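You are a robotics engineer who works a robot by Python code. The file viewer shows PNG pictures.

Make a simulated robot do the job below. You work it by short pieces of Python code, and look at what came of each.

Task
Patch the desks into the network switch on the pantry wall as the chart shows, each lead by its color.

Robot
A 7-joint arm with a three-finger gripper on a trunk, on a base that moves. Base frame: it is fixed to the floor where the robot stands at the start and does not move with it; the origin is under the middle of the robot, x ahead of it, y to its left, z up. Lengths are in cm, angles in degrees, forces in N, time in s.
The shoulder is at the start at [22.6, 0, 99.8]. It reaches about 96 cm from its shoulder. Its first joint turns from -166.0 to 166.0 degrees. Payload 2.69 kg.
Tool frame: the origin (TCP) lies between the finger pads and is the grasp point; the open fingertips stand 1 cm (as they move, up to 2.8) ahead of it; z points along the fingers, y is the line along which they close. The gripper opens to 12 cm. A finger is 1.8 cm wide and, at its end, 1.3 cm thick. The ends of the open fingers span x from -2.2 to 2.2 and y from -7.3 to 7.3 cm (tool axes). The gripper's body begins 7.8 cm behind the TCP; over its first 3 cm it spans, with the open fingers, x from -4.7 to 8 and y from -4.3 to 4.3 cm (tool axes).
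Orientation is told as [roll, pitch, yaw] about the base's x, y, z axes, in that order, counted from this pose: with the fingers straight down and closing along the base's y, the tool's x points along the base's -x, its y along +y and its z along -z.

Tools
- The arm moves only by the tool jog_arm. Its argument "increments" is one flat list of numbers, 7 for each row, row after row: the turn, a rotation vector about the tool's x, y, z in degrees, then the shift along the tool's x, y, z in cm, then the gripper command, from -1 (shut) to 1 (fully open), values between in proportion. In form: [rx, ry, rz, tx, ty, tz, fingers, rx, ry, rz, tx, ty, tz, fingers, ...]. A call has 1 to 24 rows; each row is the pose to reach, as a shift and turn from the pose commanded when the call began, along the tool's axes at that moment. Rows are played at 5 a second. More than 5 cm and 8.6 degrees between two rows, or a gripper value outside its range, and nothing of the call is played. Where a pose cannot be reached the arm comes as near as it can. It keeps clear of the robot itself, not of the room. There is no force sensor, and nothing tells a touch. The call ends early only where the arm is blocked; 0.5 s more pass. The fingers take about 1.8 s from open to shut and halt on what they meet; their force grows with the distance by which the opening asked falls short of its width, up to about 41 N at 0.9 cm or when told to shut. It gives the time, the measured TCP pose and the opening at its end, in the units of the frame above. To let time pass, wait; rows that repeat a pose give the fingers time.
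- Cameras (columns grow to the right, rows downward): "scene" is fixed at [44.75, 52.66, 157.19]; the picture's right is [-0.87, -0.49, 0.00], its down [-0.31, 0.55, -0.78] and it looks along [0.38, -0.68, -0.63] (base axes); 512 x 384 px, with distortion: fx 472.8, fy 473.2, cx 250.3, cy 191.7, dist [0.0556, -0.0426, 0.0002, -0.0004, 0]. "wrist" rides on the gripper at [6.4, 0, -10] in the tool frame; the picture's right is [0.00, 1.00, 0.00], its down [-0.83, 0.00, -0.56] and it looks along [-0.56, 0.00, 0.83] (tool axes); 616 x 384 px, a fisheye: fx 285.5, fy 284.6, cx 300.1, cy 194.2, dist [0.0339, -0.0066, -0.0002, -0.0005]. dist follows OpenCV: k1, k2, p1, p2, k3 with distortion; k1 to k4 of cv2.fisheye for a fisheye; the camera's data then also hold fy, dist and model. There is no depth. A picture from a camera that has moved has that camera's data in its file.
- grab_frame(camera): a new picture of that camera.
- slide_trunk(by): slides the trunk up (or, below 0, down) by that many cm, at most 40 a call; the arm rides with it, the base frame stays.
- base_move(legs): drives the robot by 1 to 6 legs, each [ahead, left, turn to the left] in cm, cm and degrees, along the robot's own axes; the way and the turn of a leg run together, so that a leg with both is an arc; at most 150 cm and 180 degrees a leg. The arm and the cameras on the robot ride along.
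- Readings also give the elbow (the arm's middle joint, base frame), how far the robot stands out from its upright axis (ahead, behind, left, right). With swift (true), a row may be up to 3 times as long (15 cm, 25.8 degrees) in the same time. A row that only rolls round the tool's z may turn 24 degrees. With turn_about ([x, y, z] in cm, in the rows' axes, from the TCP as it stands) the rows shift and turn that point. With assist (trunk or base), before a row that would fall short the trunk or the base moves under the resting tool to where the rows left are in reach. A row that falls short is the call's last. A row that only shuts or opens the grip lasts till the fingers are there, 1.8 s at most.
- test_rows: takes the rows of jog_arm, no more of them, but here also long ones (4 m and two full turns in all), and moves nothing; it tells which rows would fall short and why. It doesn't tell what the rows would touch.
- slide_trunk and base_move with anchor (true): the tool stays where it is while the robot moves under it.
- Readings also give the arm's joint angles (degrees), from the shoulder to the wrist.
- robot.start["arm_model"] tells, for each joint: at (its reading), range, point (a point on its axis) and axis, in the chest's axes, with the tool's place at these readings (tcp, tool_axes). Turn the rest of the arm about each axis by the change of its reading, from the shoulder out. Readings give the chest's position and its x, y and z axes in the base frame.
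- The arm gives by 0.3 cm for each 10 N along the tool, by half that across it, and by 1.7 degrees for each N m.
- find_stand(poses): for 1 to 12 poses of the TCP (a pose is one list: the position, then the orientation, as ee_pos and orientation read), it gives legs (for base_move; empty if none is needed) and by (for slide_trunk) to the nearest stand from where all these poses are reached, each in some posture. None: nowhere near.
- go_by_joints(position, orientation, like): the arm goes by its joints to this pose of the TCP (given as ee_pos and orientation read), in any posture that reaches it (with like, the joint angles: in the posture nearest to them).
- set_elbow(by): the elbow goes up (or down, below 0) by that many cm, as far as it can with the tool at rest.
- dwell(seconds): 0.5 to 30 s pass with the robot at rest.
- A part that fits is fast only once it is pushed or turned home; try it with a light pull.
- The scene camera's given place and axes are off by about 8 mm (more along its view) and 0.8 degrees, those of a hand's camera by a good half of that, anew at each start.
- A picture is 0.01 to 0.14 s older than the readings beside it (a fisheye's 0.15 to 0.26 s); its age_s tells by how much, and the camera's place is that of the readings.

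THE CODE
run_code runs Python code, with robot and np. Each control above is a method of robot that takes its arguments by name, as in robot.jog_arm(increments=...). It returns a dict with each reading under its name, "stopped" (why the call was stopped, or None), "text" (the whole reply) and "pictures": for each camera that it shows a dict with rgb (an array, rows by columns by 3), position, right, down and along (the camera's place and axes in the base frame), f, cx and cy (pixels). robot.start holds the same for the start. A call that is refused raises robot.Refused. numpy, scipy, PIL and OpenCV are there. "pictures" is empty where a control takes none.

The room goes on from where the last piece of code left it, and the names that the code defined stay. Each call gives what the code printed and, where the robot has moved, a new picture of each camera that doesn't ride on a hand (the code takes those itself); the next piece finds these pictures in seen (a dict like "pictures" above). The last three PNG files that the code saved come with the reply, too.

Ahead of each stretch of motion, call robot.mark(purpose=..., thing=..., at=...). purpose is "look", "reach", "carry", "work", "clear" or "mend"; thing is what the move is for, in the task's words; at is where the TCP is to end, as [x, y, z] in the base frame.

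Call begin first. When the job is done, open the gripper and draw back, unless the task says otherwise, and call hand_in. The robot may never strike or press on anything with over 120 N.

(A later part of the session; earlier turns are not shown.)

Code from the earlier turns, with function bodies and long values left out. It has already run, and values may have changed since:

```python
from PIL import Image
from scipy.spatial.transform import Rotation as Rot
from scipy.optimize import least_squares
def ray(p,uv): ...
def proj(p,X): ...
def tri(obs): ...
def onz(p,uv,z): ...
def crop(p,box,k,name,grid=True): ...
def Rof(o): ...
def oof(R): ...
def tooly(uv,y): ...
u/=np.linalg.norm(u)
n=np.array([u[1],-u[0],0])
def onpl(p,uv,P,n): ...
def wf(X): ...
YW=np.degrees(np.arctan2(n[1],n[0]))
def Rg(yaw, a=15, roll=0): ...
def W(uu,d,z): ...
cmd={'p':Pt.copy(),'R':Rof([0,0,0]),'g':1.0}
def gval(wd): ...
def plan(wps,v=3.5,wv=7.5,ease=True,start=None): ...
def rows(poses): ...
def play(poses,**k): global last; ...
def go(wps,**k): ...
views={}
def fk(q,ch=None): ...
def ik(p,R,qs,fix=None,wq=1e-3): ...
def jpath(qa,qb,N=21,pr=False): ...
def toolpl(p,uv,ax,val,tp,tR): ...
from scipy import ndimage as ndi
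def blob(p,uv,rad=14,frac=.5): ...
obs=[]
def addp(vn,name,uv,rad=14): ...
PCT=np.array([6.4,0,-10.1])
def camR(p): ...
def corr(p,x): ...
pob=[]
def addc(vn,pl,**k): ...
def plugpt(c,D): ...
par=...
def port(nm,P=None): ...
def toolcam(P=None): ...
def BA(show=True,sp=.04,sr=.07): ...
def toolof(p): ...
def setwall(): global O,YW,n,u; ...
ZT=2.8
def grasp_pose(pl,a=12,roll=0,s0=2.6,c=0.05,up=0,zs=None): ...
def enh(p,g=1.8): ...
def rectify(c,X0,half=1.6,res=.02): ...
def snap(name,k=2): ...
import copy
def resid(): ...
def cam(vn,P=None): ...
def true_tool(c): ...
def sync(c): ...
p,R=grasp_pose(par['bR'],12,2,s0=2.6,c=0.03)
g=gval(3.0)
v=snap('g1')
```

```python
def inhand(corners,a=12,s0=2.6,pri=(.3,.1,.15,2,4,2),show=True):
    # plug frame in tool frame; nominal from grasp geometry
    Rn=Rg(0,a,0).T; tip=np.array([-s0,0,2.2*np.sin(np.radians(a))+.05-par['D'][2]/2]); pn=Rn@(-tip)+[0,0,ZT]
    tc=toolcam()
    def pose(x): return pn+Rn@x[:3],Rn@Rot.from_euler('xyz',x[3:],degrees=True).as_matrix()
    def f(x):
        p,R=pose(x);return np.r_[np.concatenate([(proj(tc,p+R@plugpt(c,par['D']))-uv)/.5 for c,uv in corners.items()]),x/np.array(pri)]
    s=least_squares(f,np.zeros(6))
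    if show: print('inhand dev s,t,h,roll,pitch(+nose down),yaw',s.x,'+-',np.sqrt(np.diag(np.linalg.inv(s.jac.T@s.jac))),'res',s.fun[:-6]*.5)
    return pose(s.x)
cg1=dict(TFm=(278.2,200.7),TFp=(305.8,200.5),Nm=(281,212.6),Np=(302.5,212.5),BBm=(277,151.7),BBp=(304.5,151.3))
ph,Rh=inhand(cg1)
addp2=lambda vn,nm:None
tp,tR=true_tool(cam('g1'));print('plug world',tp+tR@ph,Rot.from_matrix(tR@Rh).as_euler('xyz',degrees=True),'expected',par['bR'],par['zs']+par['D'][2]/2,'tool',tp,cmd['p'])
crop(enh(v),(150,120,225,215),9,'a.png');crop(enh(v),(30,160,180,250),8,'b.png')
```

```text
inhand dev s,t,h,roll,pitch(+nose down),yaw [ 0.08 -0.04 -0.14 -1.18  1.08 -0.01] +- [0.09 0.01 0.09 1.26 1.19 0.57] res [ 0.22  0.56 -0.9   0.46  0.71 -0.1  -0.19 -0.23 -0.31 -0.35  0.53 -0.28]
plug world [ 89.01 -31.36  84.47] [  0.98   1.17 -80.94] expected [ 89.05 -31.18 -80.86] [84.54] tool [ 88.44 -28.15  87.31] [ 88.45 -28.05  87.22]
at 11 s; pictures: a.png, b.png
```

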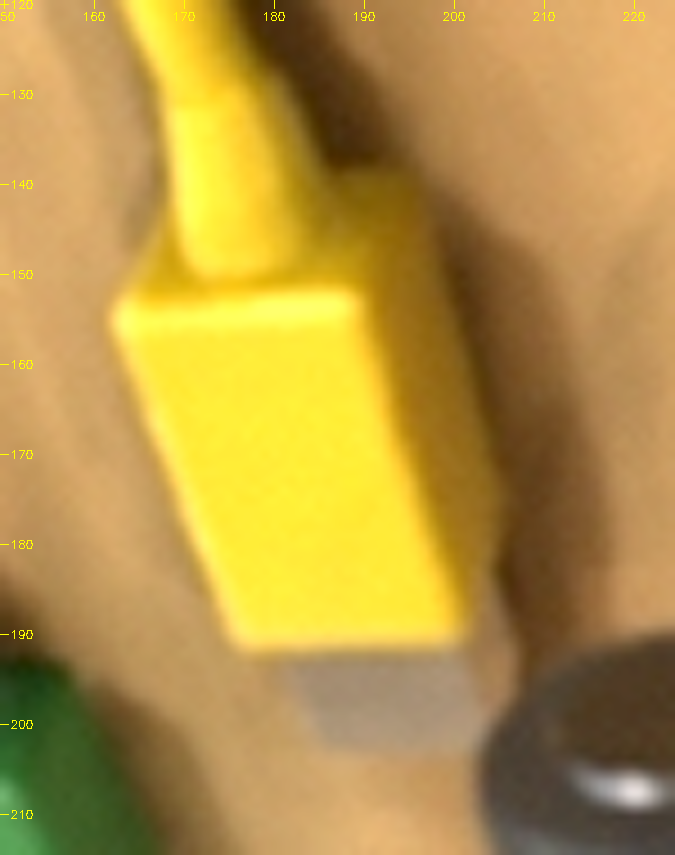

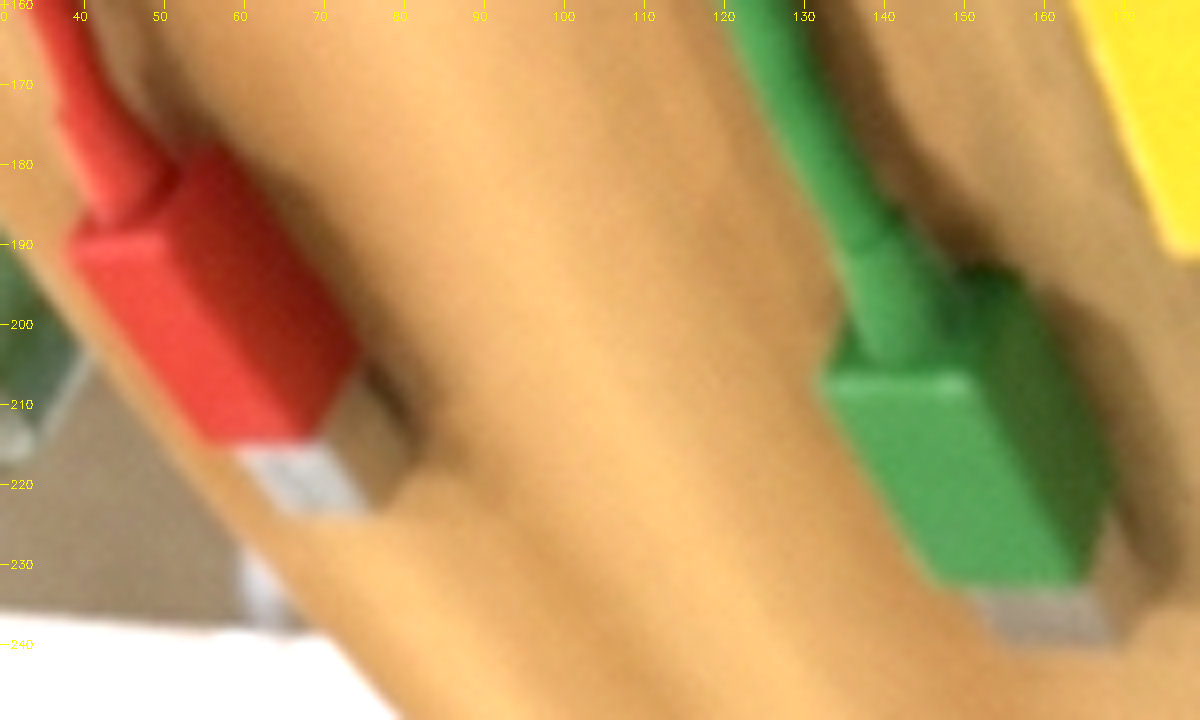

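```python
def blob(p,X0,frac=.5):
    # port centre by edges in the rectified face; returns pixel of centre, size, offset
    c0=np.zeros(2)
    for it in range(2):
        im,g=rectify(p,X0+c0[0]*u+[0,0,c0[1]],1.0);im=im.mean(2)
        if it==0:
            sm=ndi.uniform_filter(im,(35,55));sm[:20]=sm[-20:]=1e9;sm[:,:20]=sm[:,-20:]=1e9;i,j=np.unravel_index(sm.argmin(),sm.shape);c0=np.array([g[j],g[i]]);continue
        pu=im[np.abs(g)<.22].mean(0);pz=im[:,np.abs(g)<.35].mean(1);e=[]
        for pr,h in((pu,.65),(pz,.45)):
            for sg in(-1,1):
                x=np.linspace(h-.3,h+.3,61);y=np.interp(sg*x,g,pr);lo=y[:6].mean();hi=y[-6:].mean()
                e.append(sg*(h+.3-((y-lo)/(hi-lo)).mean()*.6))
    c=c0+[(e[0]+e[1])/2,(e[2]+e[3])/2]
    return proj(p,X0+c[0]*u+[0,0,c[1]]),np.array([e[1]-e[0],e[3]-e[2]]),c
def addp(vn,*names):
    for nm in names:
        c,sz,off=blob(cam(vn),port(nm));obs[:]=[o for o in obs if o[:2]!=(vn,nm)];obs.append((vn,nm,c));print(vn,nm,c,'size',sz,'off',off)
addp('g1','s6');addp('w3','s6');addp('w2','s6','p6')
addc('g1','yR',TBm=(161.5,153.8),TBp=(190,152),TFm=(175.3,192.2),TFp=(201.7,191.5),BBp=(195.7,138),Nm=(185.5,203.5))
addc('g1','gR',TBm=(131.7,207),TBp=(151.3,206.8),TFm=(146.3,232.7),TFp=(165.3,233),BBp=(157,193),Nm=(155,240.7),Np=(169.5,240.7))
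addc('g1','rR',TBm=(38,189.5),TBp=(50,188.7),TFm=(56.3,215.5),TFp=(68.7,215),BBp=(58.8,177.3),BFp=(75.7,203.3),Nm=(66,224.3),Np=(76.7,224.2))
par['bRg']=par['bR'].copy();addc('g1','bRg',**cg1)
BA(sp=.06,sr=.1);setwall()
def held_from_shelf(vn,pl):
    tp,tR=true_tool(cam(vn));x,y,h=par[pl];P_=np.array([x,y,par['zs'][0]+par['D'][2]/2]);R_=Rot.from_euler('z',h,degrees=True).as_matrix()
    return tR.T@(P_-tp),tR.T@R_
ph2,Rh2=held_from_shelf('g1','bRg');print(ph,ph2,Rot.from_matrix(Rg(0,12,0)@Rh2).as_euler('xyz',degrees=True),true_tool(cam('g1'))[0],cmd['p'])
```

```text
g1 s6 [468.05  92.09] size [1.36 0.95] off [-0.11 -0.03]
w3 s6 [440.26  62.71] size [1.34 0.94] off [ 0.01 -0.  ]
w2 s6 [478.55  95.28] size [1.32 0.93] off [ 0.   -0.02]
w2 p6 [567.44 222.8 ] size [1.31 0.94] off [0.01 0.  ]
cost 53.68212844004016 402
wc [0.393, -0.014, 0.609, 0.071, 0.099, -0.189] +- [0.03 0.06 0.1  0.1  0.13 0.11]
sc [0.021, 0.281, -0.215, 0.617, -0.316, -0.128] +- [0.48 0.45 0.45 0.24 0.25 0.24]
wall [89.371, 2.276, 8.637, 88.179, 97.93, 5.01, 0.02, -0.007] +- [0.11 0.09 0.19 0.13 0.12 0.01 0.02 0.03]
D [2.529, 1.422, 1.097, 1.125, 1.166, 0.801] +- [0.02 0.01 0.02 0.02 0.02 0.03]
zs [84.005] +- [0.12]
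f_w0 [1.002, 6.041] +- [0.1  0.04]
f_w2 [2.745, 2.563] +- [0.11 0.03]
bL [82.192, 13.245, 102.292] +- [0.2  0.18 3.53]
yL [76.655, 13.27, 101.695] +- [0.2  0.18 3.33]
gL [73.853, 9.084, 102.596] +- [0.19 0.18 3.4 ]
rL [66.5, 9.7, 103.439] +- [0.2  0.2  3.13]
bR [89.03, -31.202, -80.944] +- [0.06 0.07 0.51]
yR [83.498, -31.144, -81.549] +- [0.05 0.07 0.4 ]
gR [80.691, -35.342, -81.552] +- [0.05 0.07 0.45]
rR [73.306, -34.787, -80.79] +- [0.06 0.07 0.54]
v_w2 [-0.127, 0.028, -0.047, 0.006, -0.015, 0.021] +- [0.05 0.04 0.04 0.09 0.09 0.1 ]
v_w0 [-0.002, 0.01, -0.022, -0.037, 0.018, 0.055] +- [0.06 0.06 0.06 0.08 0.09 0.09]
v_w1 [0.01, -0.046, 0.069, 0.054, -0.068, -0.048] +- [0.05 0.05 0.06 0.08 0.09 0.1 ]
f_w3 [2.774, 1.85] +- [0.11 0.02]
v_w3 [0.053, 0.046, 0.054, -0.017, 0.044, 0.013] +- [0.05 0.04 0.04 0.09 0.09 0.08]
l_w1 [0.325] +- [0.16]
l_w2 [-0.962] +- [0.14]
bRg [89.007, -31.238, -81.274] +- [0.06 0.08 0.61]
v_g1 [0.018, -0.04, -0.037, 0.002, 0.004, -0.058] +- [0.05 0.04 0.04 0.09 0.09 0.08]
[('S', 's5', [0.4, -0.5]), ('S', 's6', [0.2, -0.7]), ('w1', 'yRBBm', [1.4, -0.5]), ('w3', 'yRBBp', [-1.3, 0.5])]
[-2.6  -0.04  3.46] [-2.55 -0.04  3.36] [-2.12 -0.1  -0.34] [ 88.45 -28.1   87.31] [ 88.45 -28.05  87.22]
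at 11 s; pictures: none, as the robot has not moved
```

```python
import itertools
def box(xr,yr,zr,k=3): return np.array(list(itertools.product(np.linspace(*xr,k),np.linspace(*yr,k),np.linspace(*zr,k))))
th=np.linspace(0,2*np.pi,16,endpoint=False)
HAND={'body':box((-2.6,2.6),(-4.3,4.3),(-13.6,-7.8)),'block':box((-4.7,-2),(-2.2,2.2),(-13,-8.8)),'cam':box((2,8.3),(-2,2),(-13,-7.8)),'fing':np.r_[box((-2.2,2.2),(-2.9,2.9),(0,2.8)),box((-2.2,2.2),(-3.9,3.9),(-7,-2))],
 'wrist':np.vstack([np.c_[4.6*np.cos(th),4.6*np.sin(th),np.full(16,z)] for z in(-21,-26)])}
BOX={'switch':((-32.8,7.6),(-8,0),(86.2,92.4)),'panel':((-32.8,7.6),(-8,0),(95.6,102)),'cab':((-38.6,-11.1),(-8,-.2),(110,150)),'wall':((-60,40),(-20,-7.8),(0,200)),'handle':((-38,-35),(-1,2.8),(123,140))}
def clear(poses):
    best={}
    for p,R,*_ in poses:
        for hn,H in HAND.items():
            Q=wf(p+H@R.T)
            for bn,B in BOX.items():
                B=np.array(B);dv=np.maximum(B[:,0]-Q,Q-B[:,1]);d=(np.linalg.norm(np.maximum(dv,0),axis=1)+np.minimum(dv.max(1),0)).min()
                best[hn+'-'+bn]=min(best.get(hn+'-'+bn,99),d)
    print('clear',[(k,round(float(x),2)) for k,x in sorted(best.items(),key=lambda t:t[1])[:4]])
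held={'p':ph2,'R':Rg(0,12,0).T}
def hp(X,yaw,pitch=0):
    R=(Rot.from_euler('z',yaw,degrees=True)*Rot.from_euler('y',pitch,degrees=True)).as_matrix()@held['R'].T
    return np.array(X)-R@held['p'],R
LN=1.125
def atport(nm,gap,du=0,dz=0): return hp(port(nm)-n*(LN+gap)+u*du+[0,0,dz],YW)
sync(cam('g1'))
wp=[(cmd['p']+[0,0,2]-n*.5,cmd['R'],-1,2.),(*hp(W(-27,6.5,89.5),YW-50),-1),(*hp(W(-20.3,4.5,88.6),YW-4),-1),(*atport('s5',.8),-1,1.5)]
pl=plan(wp,v=3);clear(pl);clear([atport('s5',0)]);clear([atport('s5',-LN)]);print(len(pl),robot.test_rows(increments=rows(pl))['text'])
robot.mark(purpose='carry',thing='blue lead to switch port 5',at=wp[-1][0].tolist())
play(pl);v=snap('i1');crop(enh(v),(235,130,355,260),8,'a.png')
```

```text
sync [ 0.   -0.05  0.09] [ 0.11 -0.1  -0.08]
clear [('body-panel', 1.69), ('fing-switch', 1.87), ('fing-panel', 2.06), ('wrist-cab', 2.27)]
clear [('block-panel', 1.55), ('fing-switch', 1.59), ('fing-panel', 3.1), ('body-panel', 3.4)]
clear [('block-panel', 0.43), ('fing-switch', 0.46), ('fing-panel', 1.98), ('body-panel', 2.27)]
17 every row is in reach
t 15.4 pos [87.33, -18.26, 90.94] err [ 0.02 -0.    0.01] [-0.01  0.1  -0.14] w 1.54 J [-15.8, 103.4, 87.4, 65.1, -90.8, -91.8, -58.0] stop None
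at 15 s; pictures: scene, i1.png, a.png
```

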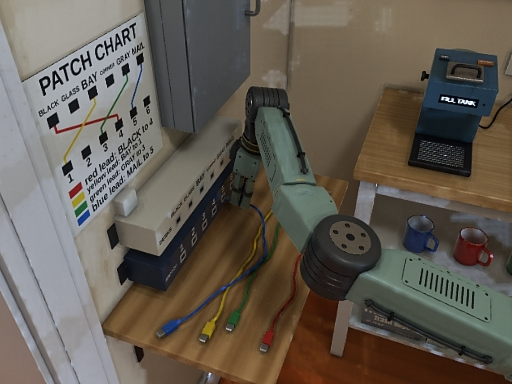

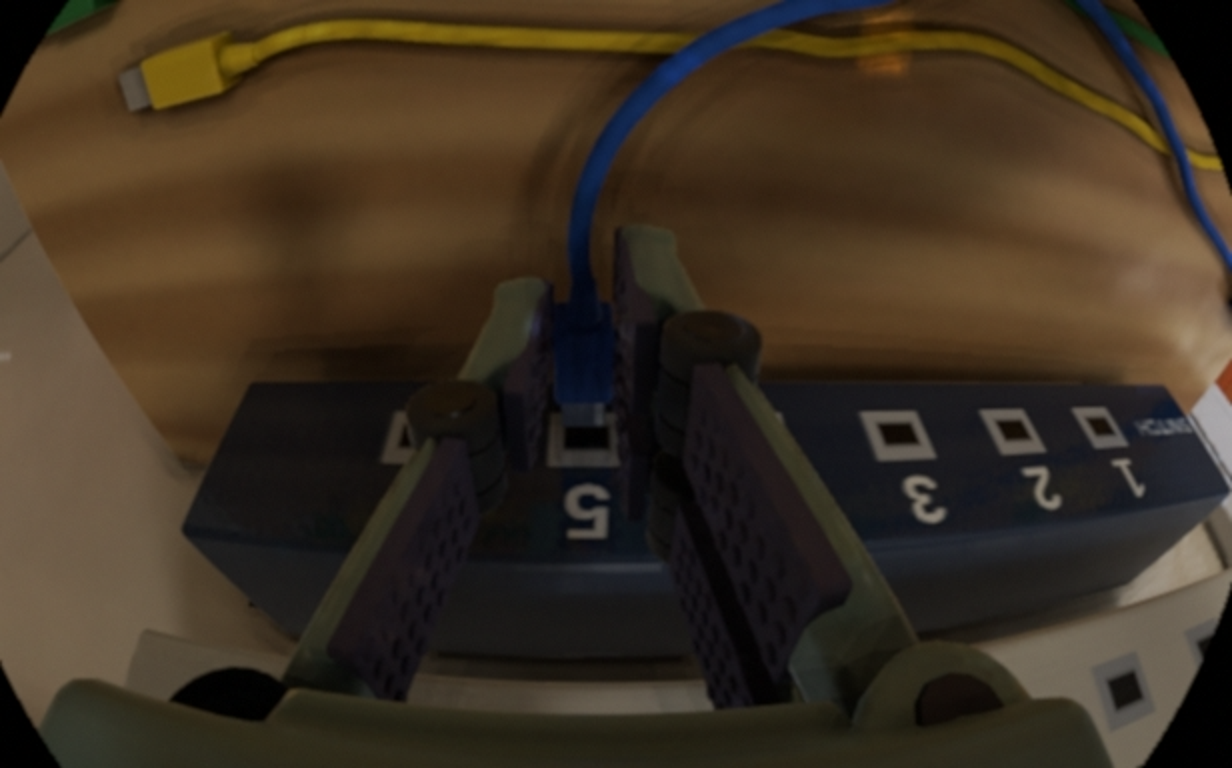

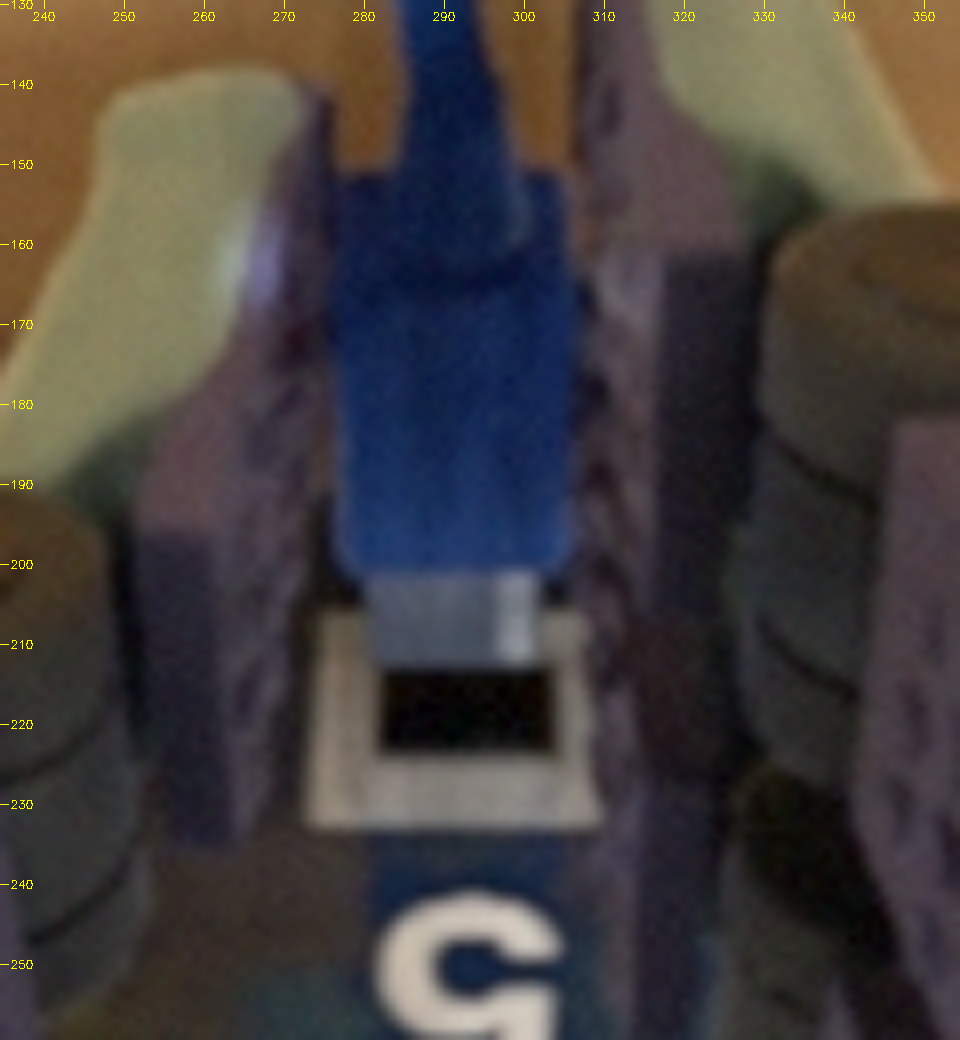

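```python
def blob_top(p,X0,hh=.467):
    c0=np.zeros(2)
    for it in range(3):
        im,g=rectify(p,X0+c0[0]*u+[0,0,c0[1]],1.0);im=im.mean(2)
        pu=im[(g>.05)&(g<.3)].mean(0);pz=im[:,np.abs(g)<.35].mean(1);e=[]
        for pr,h,sg in((pu,.66,-1),(pu,.66,1),(pz,hh,1)):
            x=np.linspace(h-.2,h+.2,41) if pr is pu else np.linspace(h-.28,h+.28,41);y=np.interp(sg*x,g,pr);lo=y[:4].mean();hi=y[-4:].mean()
            e.append(sg*(x[-1]-((y-lo)/(hi-lo)).mean()*(x[-1]-x[0])))
        c0=c0+[(e[0]+e[1])/2,e[2]-hh]
    return proj(p,X0+c0[0]*u+[0,0,c0[1]]),e[1]-e[0],c0
def addtop(vn,nm):
    c,wd,off=blob_top(cam(vn),port(nm));obs[:]=[o for o in obs if o[:2]!=(vn,nm)];obs.append((vn,nm,c));print(vn,nm,c,'w',wd,'off',off)
addp('i1','s1','s2','s3','p2');addtop('i1','s5')
BA(sp=.06,sr=.1);setwall()
held['p']=held_from_shelf('g1','bRg')[0];print(held['p'])
def report(vn,nm):
    tp,tR=true_tool(cam(vn));N=tp+tR@(held['p']+held['R']@[LN,0,0]);d=N-port(nm)
    print('nose vs port: u %.3f gap %.3f z %.3f'%(d@u,-d@n,d[2]),'rpy',Rot.from_matrix(tR@held['R']).as_euler('xyz',degrees=True)-[0,0,YW])
    tc=toolcam();print('pred px',{c:proj(tc,held['p']+held['R']@plugpt(c,par['D'])).round(1).tolist() for c in('Nm','Np','TFm','TFp','BBm','BBp')})
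report('i1','s5')
```

```text
i1 s1 [549.86 212.68] size [1.25 0.92] off [0.01 0.15]
i1 s2 [506.28 214.57] size [1.26 0.91] off [0.04 0.17]
i1 s3 [448.79 216.42] size [1.29 0.91] off [0.07 0.2 ]
i1 p2 [562.38 344.51] size [1.31 0.94] off [0.06 0.1 ]
i1 s5 [292.89 217.99] w 1.3093965182393639 off [0.13 0.23]
cost 57.226479063968014 418
wc [0.374, -0.003, 0.514, 0.043, 0.186, -0.177] +- [0.03 0.06 0.09 0.09 0.11 0.1 ]
sc [0.108, 0.287, -0.23, 0.642, -0.371, -0.138] +- [0.46 0.44 0.43 0.24 0.24 0.24]
wall [89.31, 2.345, 8.714, 88.308, 98.041, 5.008, 0.017, -0.008] +- [0.09 0.07 0.16 0.11 0.1  0.01 0.02 0.02]
D [2.53, 1.422, 1.097, 1.125, 1.166, 0.802] +- [0.02 0.01 0.02 0.02 0.02 0.03]
zs [84.097] +- [0.11]
f_w0 [0.98, 6.076] +- [0.1  0.04]
f_w2 [2.731, 2.577] +- [0.11 0.02]
bL [82.156, 13.271, 102.345] +- [0.19 0.16 3.53]
yL [76.623, 13.294, 101.746] +- [0.19 0.17 3.33]
gL [73.826, 9.109, 102.648] +- [0.19 0.17 3.39]
rL [66.477, 9.721, 103.488] +- [0.2  0.18 3.13]
bR [89.035, -31.136, -80.884] +- [0.05 0.06 0.51]
yR [83.501, -31.082, -81.497] +- [0.05 0.06 0.39]
gR [80.699, -35.281, -81.505] +- [0.05 0.07 0.45]
rR [73.32, -34.727, -80.757] +- [0.06 0.07 0.53]
v_w2 [-0.135, 0.04, -0.065, 0.013, -0.004, 0.029] +- [0.05 0.04 0.04 0.08 0.09 0.1 ]
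v_w0 [0.011, 0.013, -0.026, -0.051, 0.026, 0.009] +- [0.05 0.05 0.06 0.08 0.08 0.08]
v_w1 [0.027, -0.031, 0.082, 0.025, -0.059, -0.049] +- [0.05 0.05 0.06 0.08 0.08 0.1 ]
f_w3 [2.761, 1.86] +- [0.12 0.02]
v_w3 [0.068, 0.049, 0.031, -0.02, 0.043, -0.002] +- [0.05 0.04 0.04 0.09 0.09 0.08]
l_w1 [0.295] +- [0.15]
l_w2 [-0.971] +- [0.14]
bRg [89.011, -31.178, -81.24] +- [0.05 0.07 0.6 ]
v_g1 [0.034, -0.034, -0.062, 0.002, 0.001, -0.065] +- [0.05 0.04 0.04 0.09 0.09 0.08]
v_i1 [-0.048, -0.092, 0.011, 0.06, -0.01, 0.06] +- [0.05 0.04 0.05 0.1  0.09 0.08]
[('S', 's5', [0.4, -0.5]), ('S', 's6', [0.2, -0.7]), ('w1', 'yRBBm', [1.3, -0.5]), ('w3', 'yRBBp', [-1.3, 0.5])]
[-2.52 -0.04  3.28]
nose vs port: u -0.051 gap 0.752 z -0.152 rpy [ 0.15 -0.01  0.15]
pred px {'Nm': [281.5, 212.8], 'Np': [302.1, 212.9], 'TFm': [278.0, 201.2], 'TFp': [304.7, 201.3], 'BBm': [276.8, 150.8], 'BBp': [305.3, 150.8]}
at 15 s; pictures: none, as the robot has not moved
```

```python
sync(cam('i1'))
robot.mark(purpose='work',thing='blue plug into switch port 5',at=atport('s5',-LN)[0].tolist())
play([(*atport('s5',.35),-1),(*atport('s5',.05),-1),(*atport('s5',-.2),-1),(*atport('s5',-.4),-1)])
v=snap('i2',0);crop(enh(v),(235,130,355,260),8,'a.png')
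def quick(vn,names,pri=(.08,.12)):
    ob=[]
    for nm in names:
        ob.append((nm,(blob_top(cam(vn),port(nm[:2])) if nm[-1]=='t' else blob(cam(vn),port(nm)))[0]))
    def f(x):
        c=corr(views[vn],par['wc']+x);return np.r_[np.concatenate([(proj(c,port(nm[:2]))-uv)/.2 for nm,uv in ob]),x[:3]/pri[0],x[3:]/pri[1]]
    s=least_squares(f,np.zeros(6));par['v_'+vn]=s.x;print('v',s.x,'res',s.fun[:-6]*.2)
    for nm,uv in ob: obs[:]=[o for o in obs if o[:2]!=(vn,nm[:2])];obs.append((vn,nm[:2],uv))
quick('i2',['s1','s2','s3']);report('i2','s5')
```

```text
sync [ 0.07  0.02 -0.1 ] [0.15 0.01 0.23]
t 16.5 pos [88.27, -17.9, 91.16] err [-0.24  0.1   0.17] [ 0.04  0.41 -0.19] w 1.54 J [-14.4, 103.2, 87.4, 61.4, -90.7, -92.2, -55.5] stop None
v [ 0.09 -0.04 -0.08  0.03  0.11  0.  ] res [ 0.05  0.01 -0.01  0.03  0.02 -0.05]
nose vs port: u 0.027 gap -0.034 z 0.126 rpy [ 0.19  0.49 -0.03]
pred px {'Nm': [281.5, 212.8], 'Np': [302.1, 212.9], 'TFm': [278.0, 201.2], 'TFp': [304.7, 201.3], 'BBm': [276.8, 150.8], 'BBp': [305.3, 150.8]}
at 17 s; pictures: scene, a.png
```

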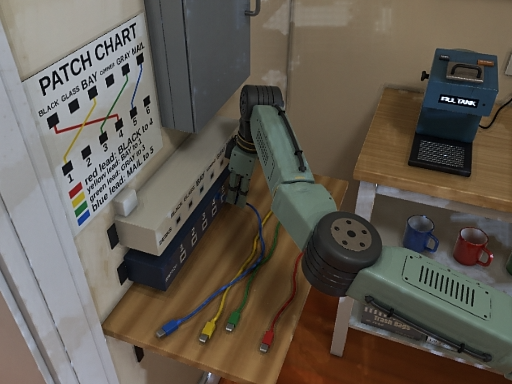

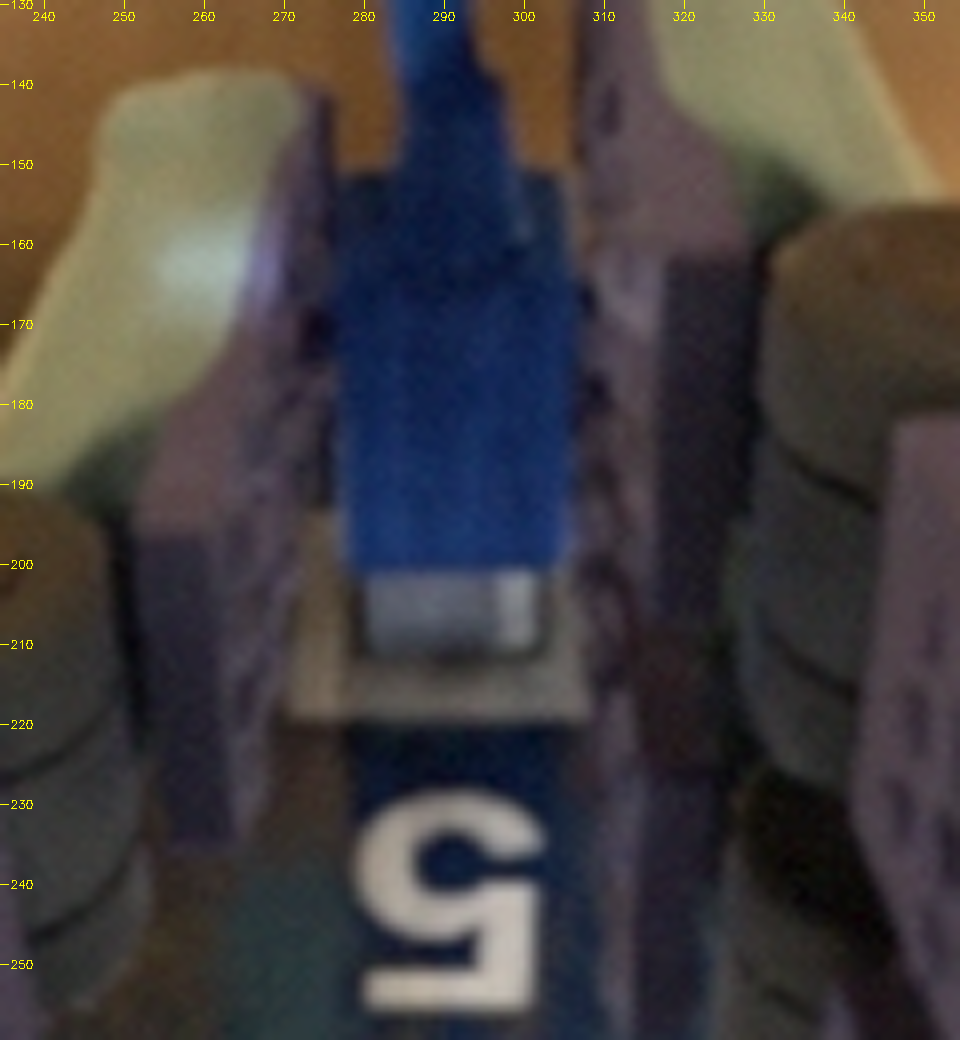

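```python
print('hole top px',proj(cam('i2'),port('s5')+[0,0,.467]),'frame top',proj(cam('i2'),port('s5')+[0,0,1.03]),'i1',proj(cam('i1'),port('s5')+[0,0,.467]),proj(cam('i1'),port('s5')+[0,0,1.03]))
print(views['i1']['position'],views['i2']['position'])
robot.mark(purpose='mend',thing='blue plug into switch port 5',at=atport('s5',-.4)[0].tolist())
dz=-.14
play([(*atport('s5',.08,0,-.05),-1),(*atport('s5',.08,0,dz),-1),(*atport('s5',-.15,0,dz),-1),(*atport('s5',-.4,0,dz),-1)])
v=snap('i3',0);crop(enh(v),(235,130,355,260),8,'a.png')
quick('i3',['s1','s2','s3']);report('i3','s5');print(views['i3']['position'])
```

```text
hole top px [291.32 211.6 ] frame top [291.15 219.25] i1 [292.79 224.09] [292.65 231.86]
[ 79.17 -19.5   99.46] [ 80.08 -19.39  99.75]
t 17.7 pos [88.25, -17.92, 91.14] err [-0.26  0.08  0.29] [ 0.15  0.33 -0.17] w 1.54 J [-14.5, 103.1, 87.2, 61.6, -90.3, -92.3, -55.9] stop None
v [ 0.09 -0.04 -0.07  0.02  0.1  -0.01] res [ 0.03 -0.01  0.01  0.02  0.02 -0.03]
nose vs port: u 0.026 gap -0.071 z 0.107 rpy [0.31 0.21 0.14]
pred px {'Nm': [281.5, 212.8], 'Np': [302.1, 212.9], 'TFm': [278.0, 201.2], 'TFp': [304.7, 201.3], 'BBm': [276.8, 150.8], 'BBp': [305.3, 150.8]}
[ 80.06 -19.45  99.67]
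at 18 s; pictures: scene, a.png
```

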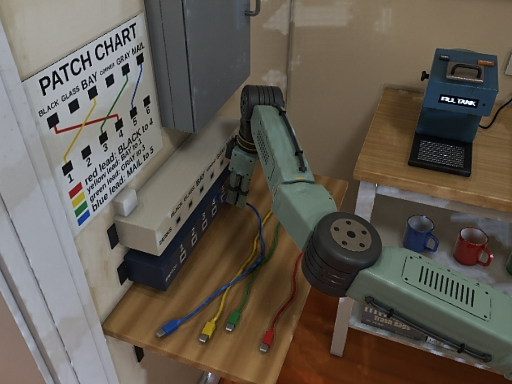

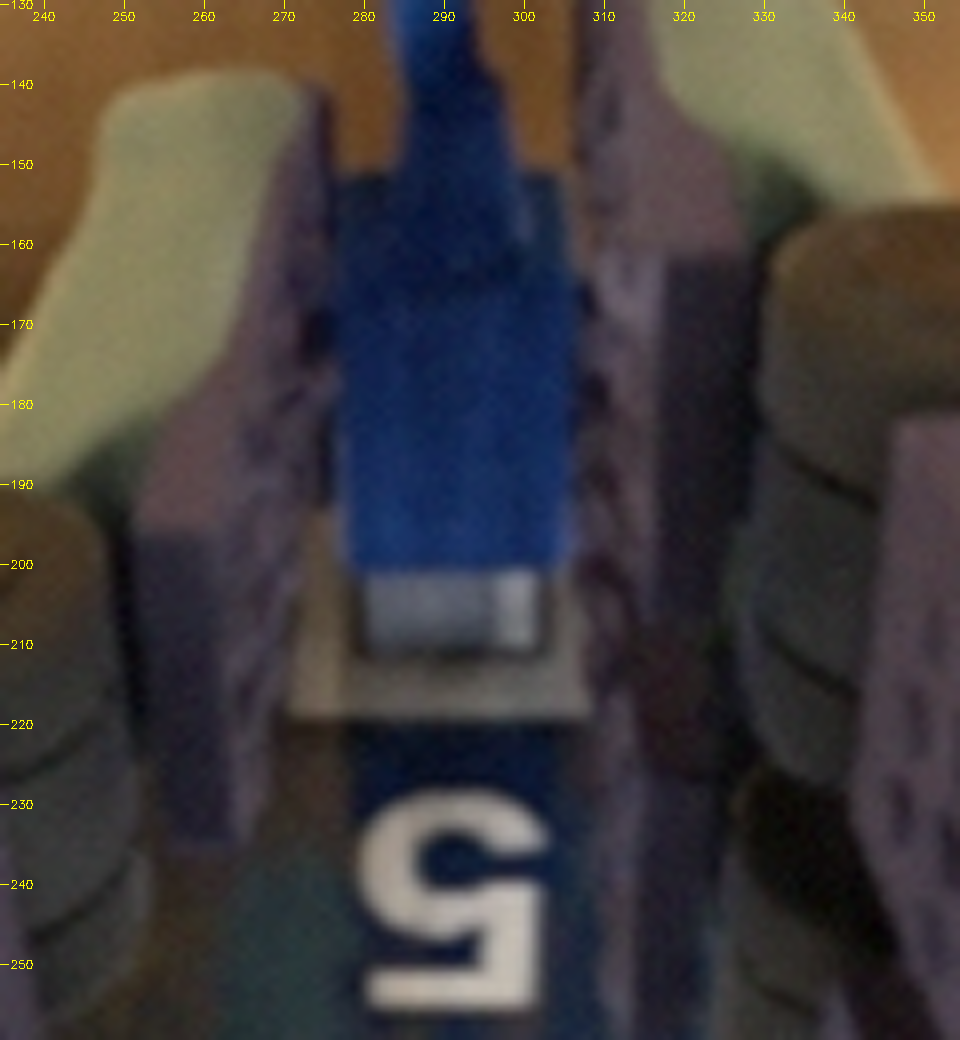

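```python
robot.mark(purpose='work',thing='blue plug into switch port 5',at=atport('s5',-LN)[0].tolist())
dz=.13
play([(*atport('s5',-.35,.02,dz),-1),(*atport('s5',-.6,.02,dz),-1),(*atport('s5',-.8,.02,dz),-1)])
v=snap('i4',0);crop(enh(v),(235,130,355,260),8,'a.png')
quick('i4',['s1','s2','s3']);report('i4','s5');print(views['i4']['position'])
```

```text
t 18.6 pos [88.77, -18.05, 91.21] err [-0.13 -0.13  0.09] [-0.01  0.71 -0.29] w 1.54 J [-13.8, 102.9, 87.0, 59.8, -90.5, -92.6, -54.6] stop None
v [ 0.1  -0.02 -0.12  0.01  0.16  0.07] res [ 0.09  0.09 -0.    0.02  0.   -0.1 ]
nose vs port: u 0.024 gap -0.435 z 0.152 rpy [ 0.17  0.72 -0.02]
pred px {'Nm': [281.5, 212.8], 'Np': [302.1, 212.9], 'TFm': [278.0, 201.2], 'TFp': [304.7, 201.3], 'BBm': [276.8, 150.8], 'BBp': [305.3, 150.8]}
[ 80.54 -19.33  99.78]
at 19 s; pictures: scene, a.png
```

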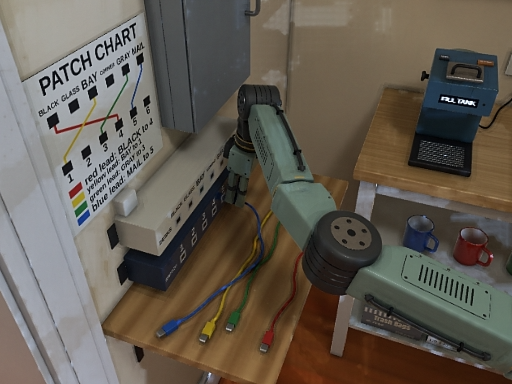

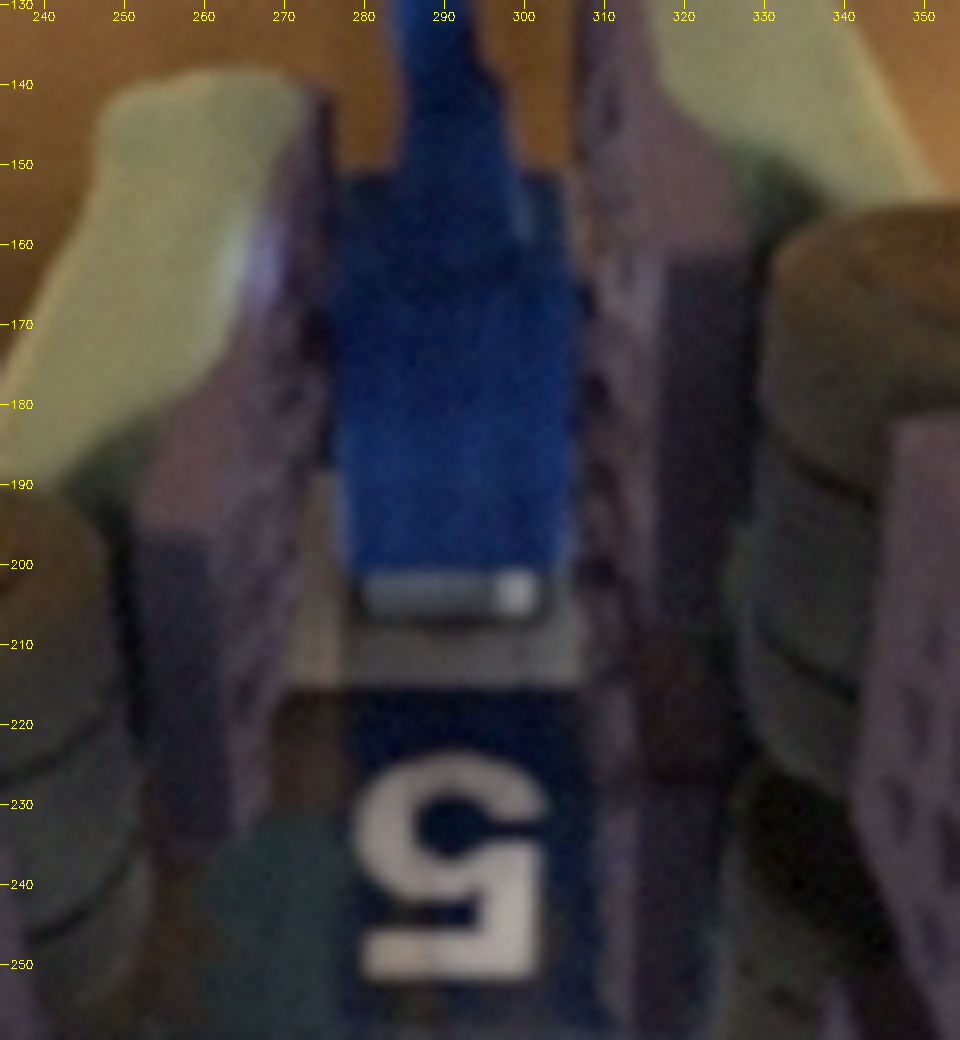

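```python
play([(*atport('s5',-1.1,.02,dz),-1),(*atport('s5',-1.4,.02,dz),-1),(*atport('s5',-1.65,.02,dz),-1)])
v=snap('i5',0);crop(enh(v),(235,130,355,260),8,'a.png')
quick('i5',['s1','s2','s3']);report('i5','s5');print(views['i5']['position'])
```

```text
t 19.4 pos [89.32, -17.89, 91.27] err [-0.42 -0.1   0.15] [-0.08  1.2  -0.29] w 1.54 J [-12.7, 102.7, 87.1, 57.1, -90.4, -93.0, -53.0] stop None
v [ 0.14 -0.08 -0.08  0.05  0.11  0.09] res [-0.01  0.13 -0.    0.02  0.08 -0.15]
nose vs port: u 0.026 gap -0.973 z 0.123 rpy [ 0.13  1.16 -0.01]
pred px {'Nm': [281.5, 212.8], 'Np': [302.1, 212.9], 'TFm': [278.0, 201.2], 'TFp': [304.7, 201.3], 'BBm': [276.8, 150.8], 'BBp': [305.3, 150.8]}
[ 81.17 -19.27  99.92]
at 19 s; pictures: scene, a.png
```

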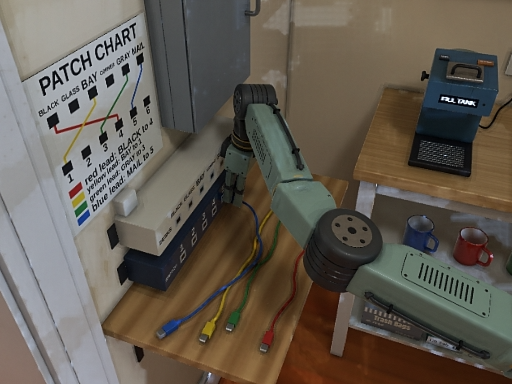

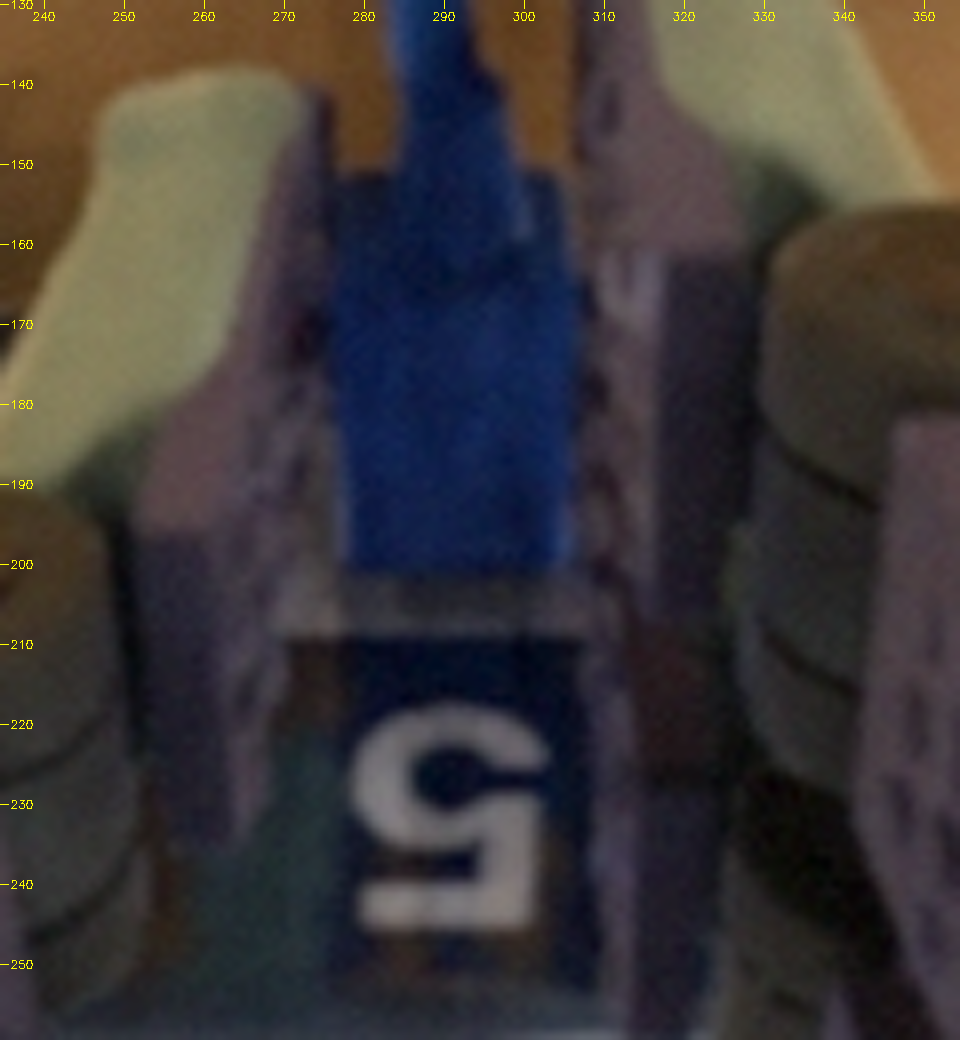

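```python
def prof(v,x0=284,x1=299,y0=195,y1=216): return v['rgb'][y0:y1,x0:x1].astype(float).mean((1,2)).round(0)
play([(*atport('s5',-1.85,.02,dz),-1)]);v6=snap('i6',0)
play([(*atport('s5',-1.2,.02,dz),-1),(*atport('s5',-.68,.02,dz),-1)]);v=snap('i7',0)
Image.fromarray(np.hstack([crop(enh(views[k]),(262,170,322,260),7,None) for k in('i5','i6','i7')])).save('a.png')
for k in('i6','i7'): quick(k,['s1','s2','s3']);report(k,'s5')
for k in('i5','i6','i7'): print(prof(views[k]))
```

```text
t 19.9 pos [89.35, -17.9, 91.3] err [-0.59 -0.14  0.18] [-0.05  1.61 -0.17] w 1.54 J [-12.2, 102.7, 87.1, 56.2, -90.5, -93.3, -52.6] stop None
t 20.6 pos [89.1, -17.8, 91.11] err [ 0.32  0.14 -0.01] [-0.05 -0.31 -0.33] w 1.54 J [-14.2, 102.7, 86.6, 60.4, -89.3, -92.0, -54.8] stop None
v [ 0.11  0.03 -0.08 -0.02  0.11  0.11] res [-0.01  0.1   0.05  0.05  0.02 -0.11]
nose vs port: u 0.050 gap -1.099 z 0.069 rpy [0.33 1.47 0.21]
pred px {'Nm': [281.5, 212.8], 'Np': [302.1, 212.9], 'TFm': [278.0, 201.2], 'TFp': [304.7, 201.3], 'BBm': [276.8, 150.8], 'BBp': [305.3, 150.8]}
v [ 0.03  0.09 -0.08 -0.05  0.09  0.08] res [ 0.1   0.04 -0.04  0.02 -0.02 -0.01]
nose vs port: u -0.016 gap -0.980 z 0.191 rpy [-0.06 -0.39 -0.05]
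pred px {'Nm': [281.5, 212.8], 'Np': [302.1, 212.9], 'TFm': [278.0, 201.2], 'TFp': [304.7, 201.3], 'BBm': [276.8, 150.8], 'BBp': [305.3, 150.8]}
[12. 12. 12. 13. 11. 10. 10. 10. 11. 12. 12. 14. 17. 17. 12.  6.  5.  5.  5.  5.  5.]
[12. 12. 13. 12. 10.  9.  9. 11. 13. 13. 15. 18. 17. 10.  6.  5.  5.  5.  5.  5.  5.]
[16. 16. 16. 16. 14. 12. 13. 15. 16. 16. 18. 21. 21. 13.  7.  6.  7.  6.  7.  7.  7.]
at 21 s; pictures: scene, a.png
```

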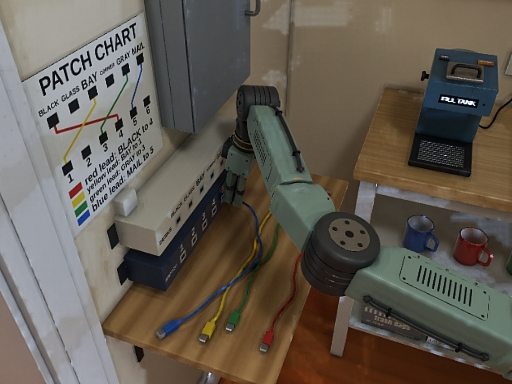

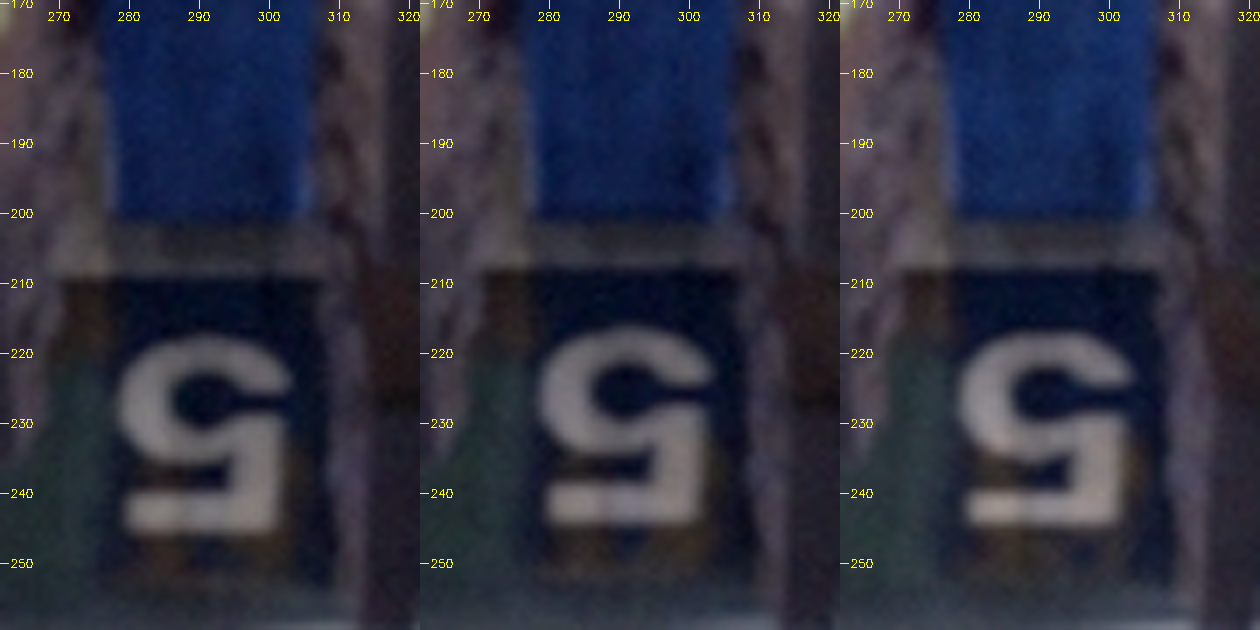

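```python
SC=cam('S')
def scene(): 
    p=robot.grab_frame(camera='scene')['pictures']['scene'];return corr(p,par['sc'])
S=scene();crop(S,(140,280,290,370),9,'a.png');crop(S,(170,150,340,330),6,'b.png')
```

```text
at 21 s; pictures: a.png, b.png
```

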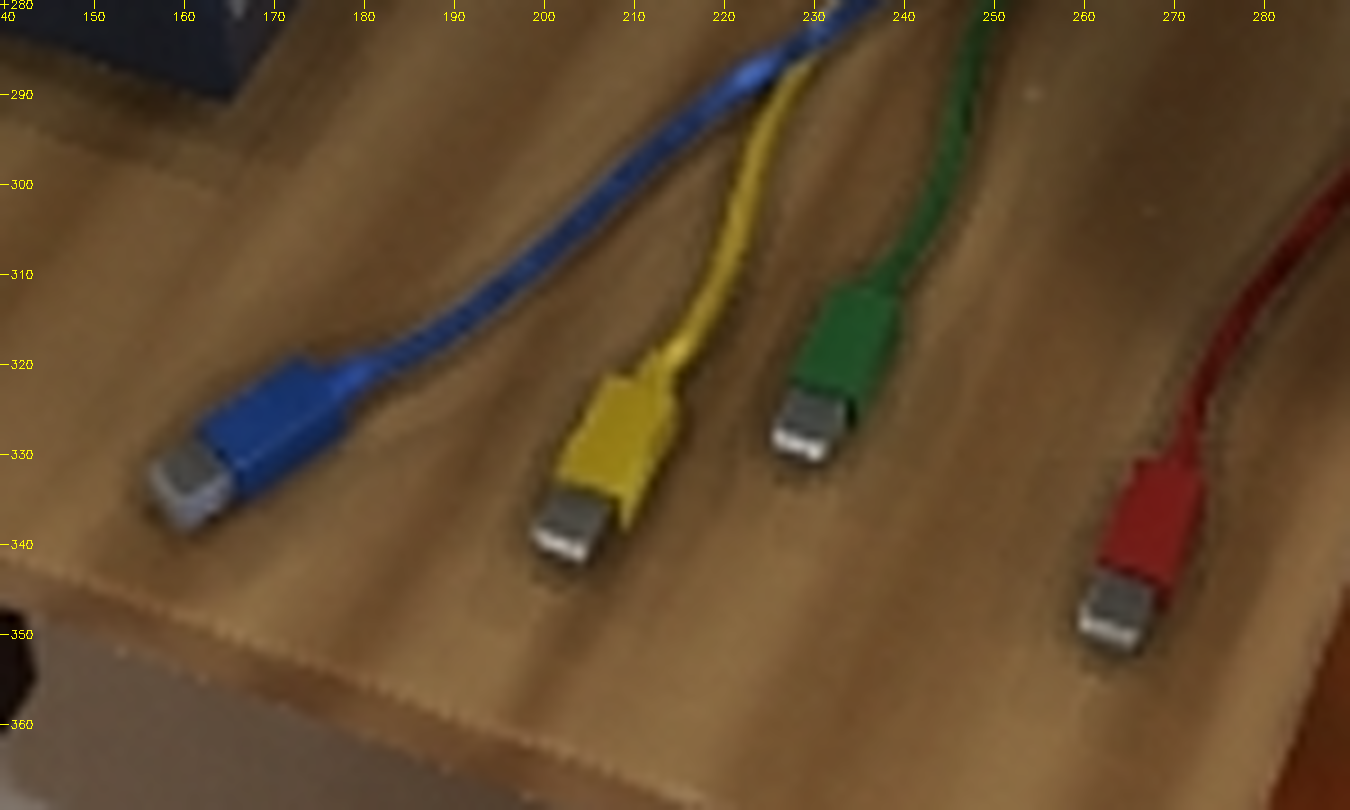

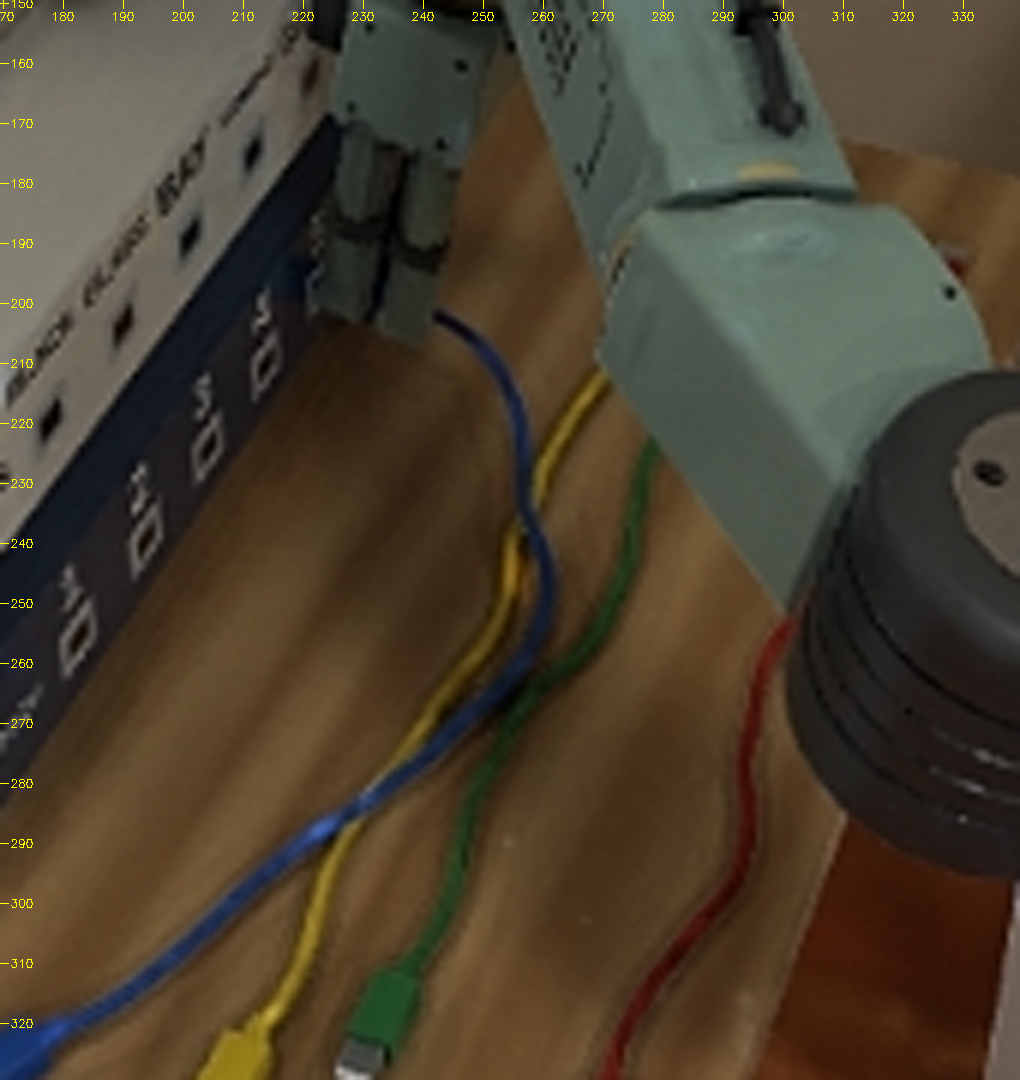

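```python
def fitplug(c,corners,init,full=False):
    z0=par['zs'][0]+par['D'][2]/2
    def pts(x):
        R=Rot.from_euler('xyz',[x[4],x[5],x[2]] if full else [0,0,x[2]],degrees=True).as_matrix()
        return np.array([np.array([x[0],x[1],z0+(x[3] if full else 0)])+R@plugpt(k,par['D']) for k in corners])
    f=lambda x:np.r_[(proj(c,pts(x))-np.array(list(corners.values()))).ravel()/.5,x[3:]/[.15,8,5] if full else []]
    s=least_squares(f,np.r_[init,np.zeros(3 if full else 0)]);print('plug',s.x,'wall',wf([s.x[0],s.x[1],0])[:2],'res',s.fun[:2*len(corners)]*.5);return s.x
bL=fitplug(S,dict(TFm=(161.5,327),TBm=(172,319.3),TBp=(176,324),TFp=(165.8,331.5),Nm=(156.3,331.3),Np=(160,335.5)),[83,16,75])
pb,Rb=grasp_pose(bL,12,0,up=2.5)
pr,Rr=atport('s5',-1.0,.02,dz)
rel=[(pr,Rr,-1),(pr,Rr,gval(3.0))]
st=dict(p=pr,R=Rr,g=gval(3.0))
wp=[(pr+[0,0,3]-n*2,Rr,gval(3.2),2.5),(W(-5,9,94),Rg(YW+35,12),gval(3.2)),(pb+[0,0,1.5],Rb,gval(3.2)),(pb,Rb,gval(3.2),1.5)]
pl=plan(wp,start=st,v=4);clear(pl);clear([grasp_pose(bL,12,0)]);print(len(pl),robot.test_rows(increments=rows(rel+pl))['text'])
robot.mark(purpose='clear',thing='blue plug in switch port 5',at=wp[0][0].tolist())
play(rel)
robot.mark(purpose='reach',thing='blue lead, left plug',at=pb.tolist())
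play(pl);v=snap('w5');crop(enh(v),(235,90,355,220),8,'a.png')
```

```text
plug [83.64 16.27 73.32] wall [14.63  3.49] res [-0.68 -0.04  0.38 -0.53  1.05 -0.47 -0.34  0.38 -0.23  0.34 -0.15  0.23]
clear [('block-panel', 1.17), ('fing-switch', 1.2), ('body-panel', 1.78), ('fing-panel', 2.02)]
clear [('body-panel', 1.95), ('fing-switch', 2.38), ('fing-panel', 2.68), ('body-switch', 3.18)]
14 every row is in reach
t 21.5 pos [88.99, -17.84, 91.33] err [-0.11  0.05  0.21] [-0.4   0.04 -0.4 ] w 2.98 J [-14.1, 102.6, 86.3, 59.7, -89.6, -92.3, -54.2] stop None
t 24.7 pos [83.06, 13.3, 89.76] err [ 0.33  0.08 -0.08] [-0.13  0.25 -0.28] w 3.19 J [-47.4, 104.0, 87.9, 76.0, -91.5, -97.9, -101.2] stop None
at 25 s; pictures: scene, w5.png, a.png
```

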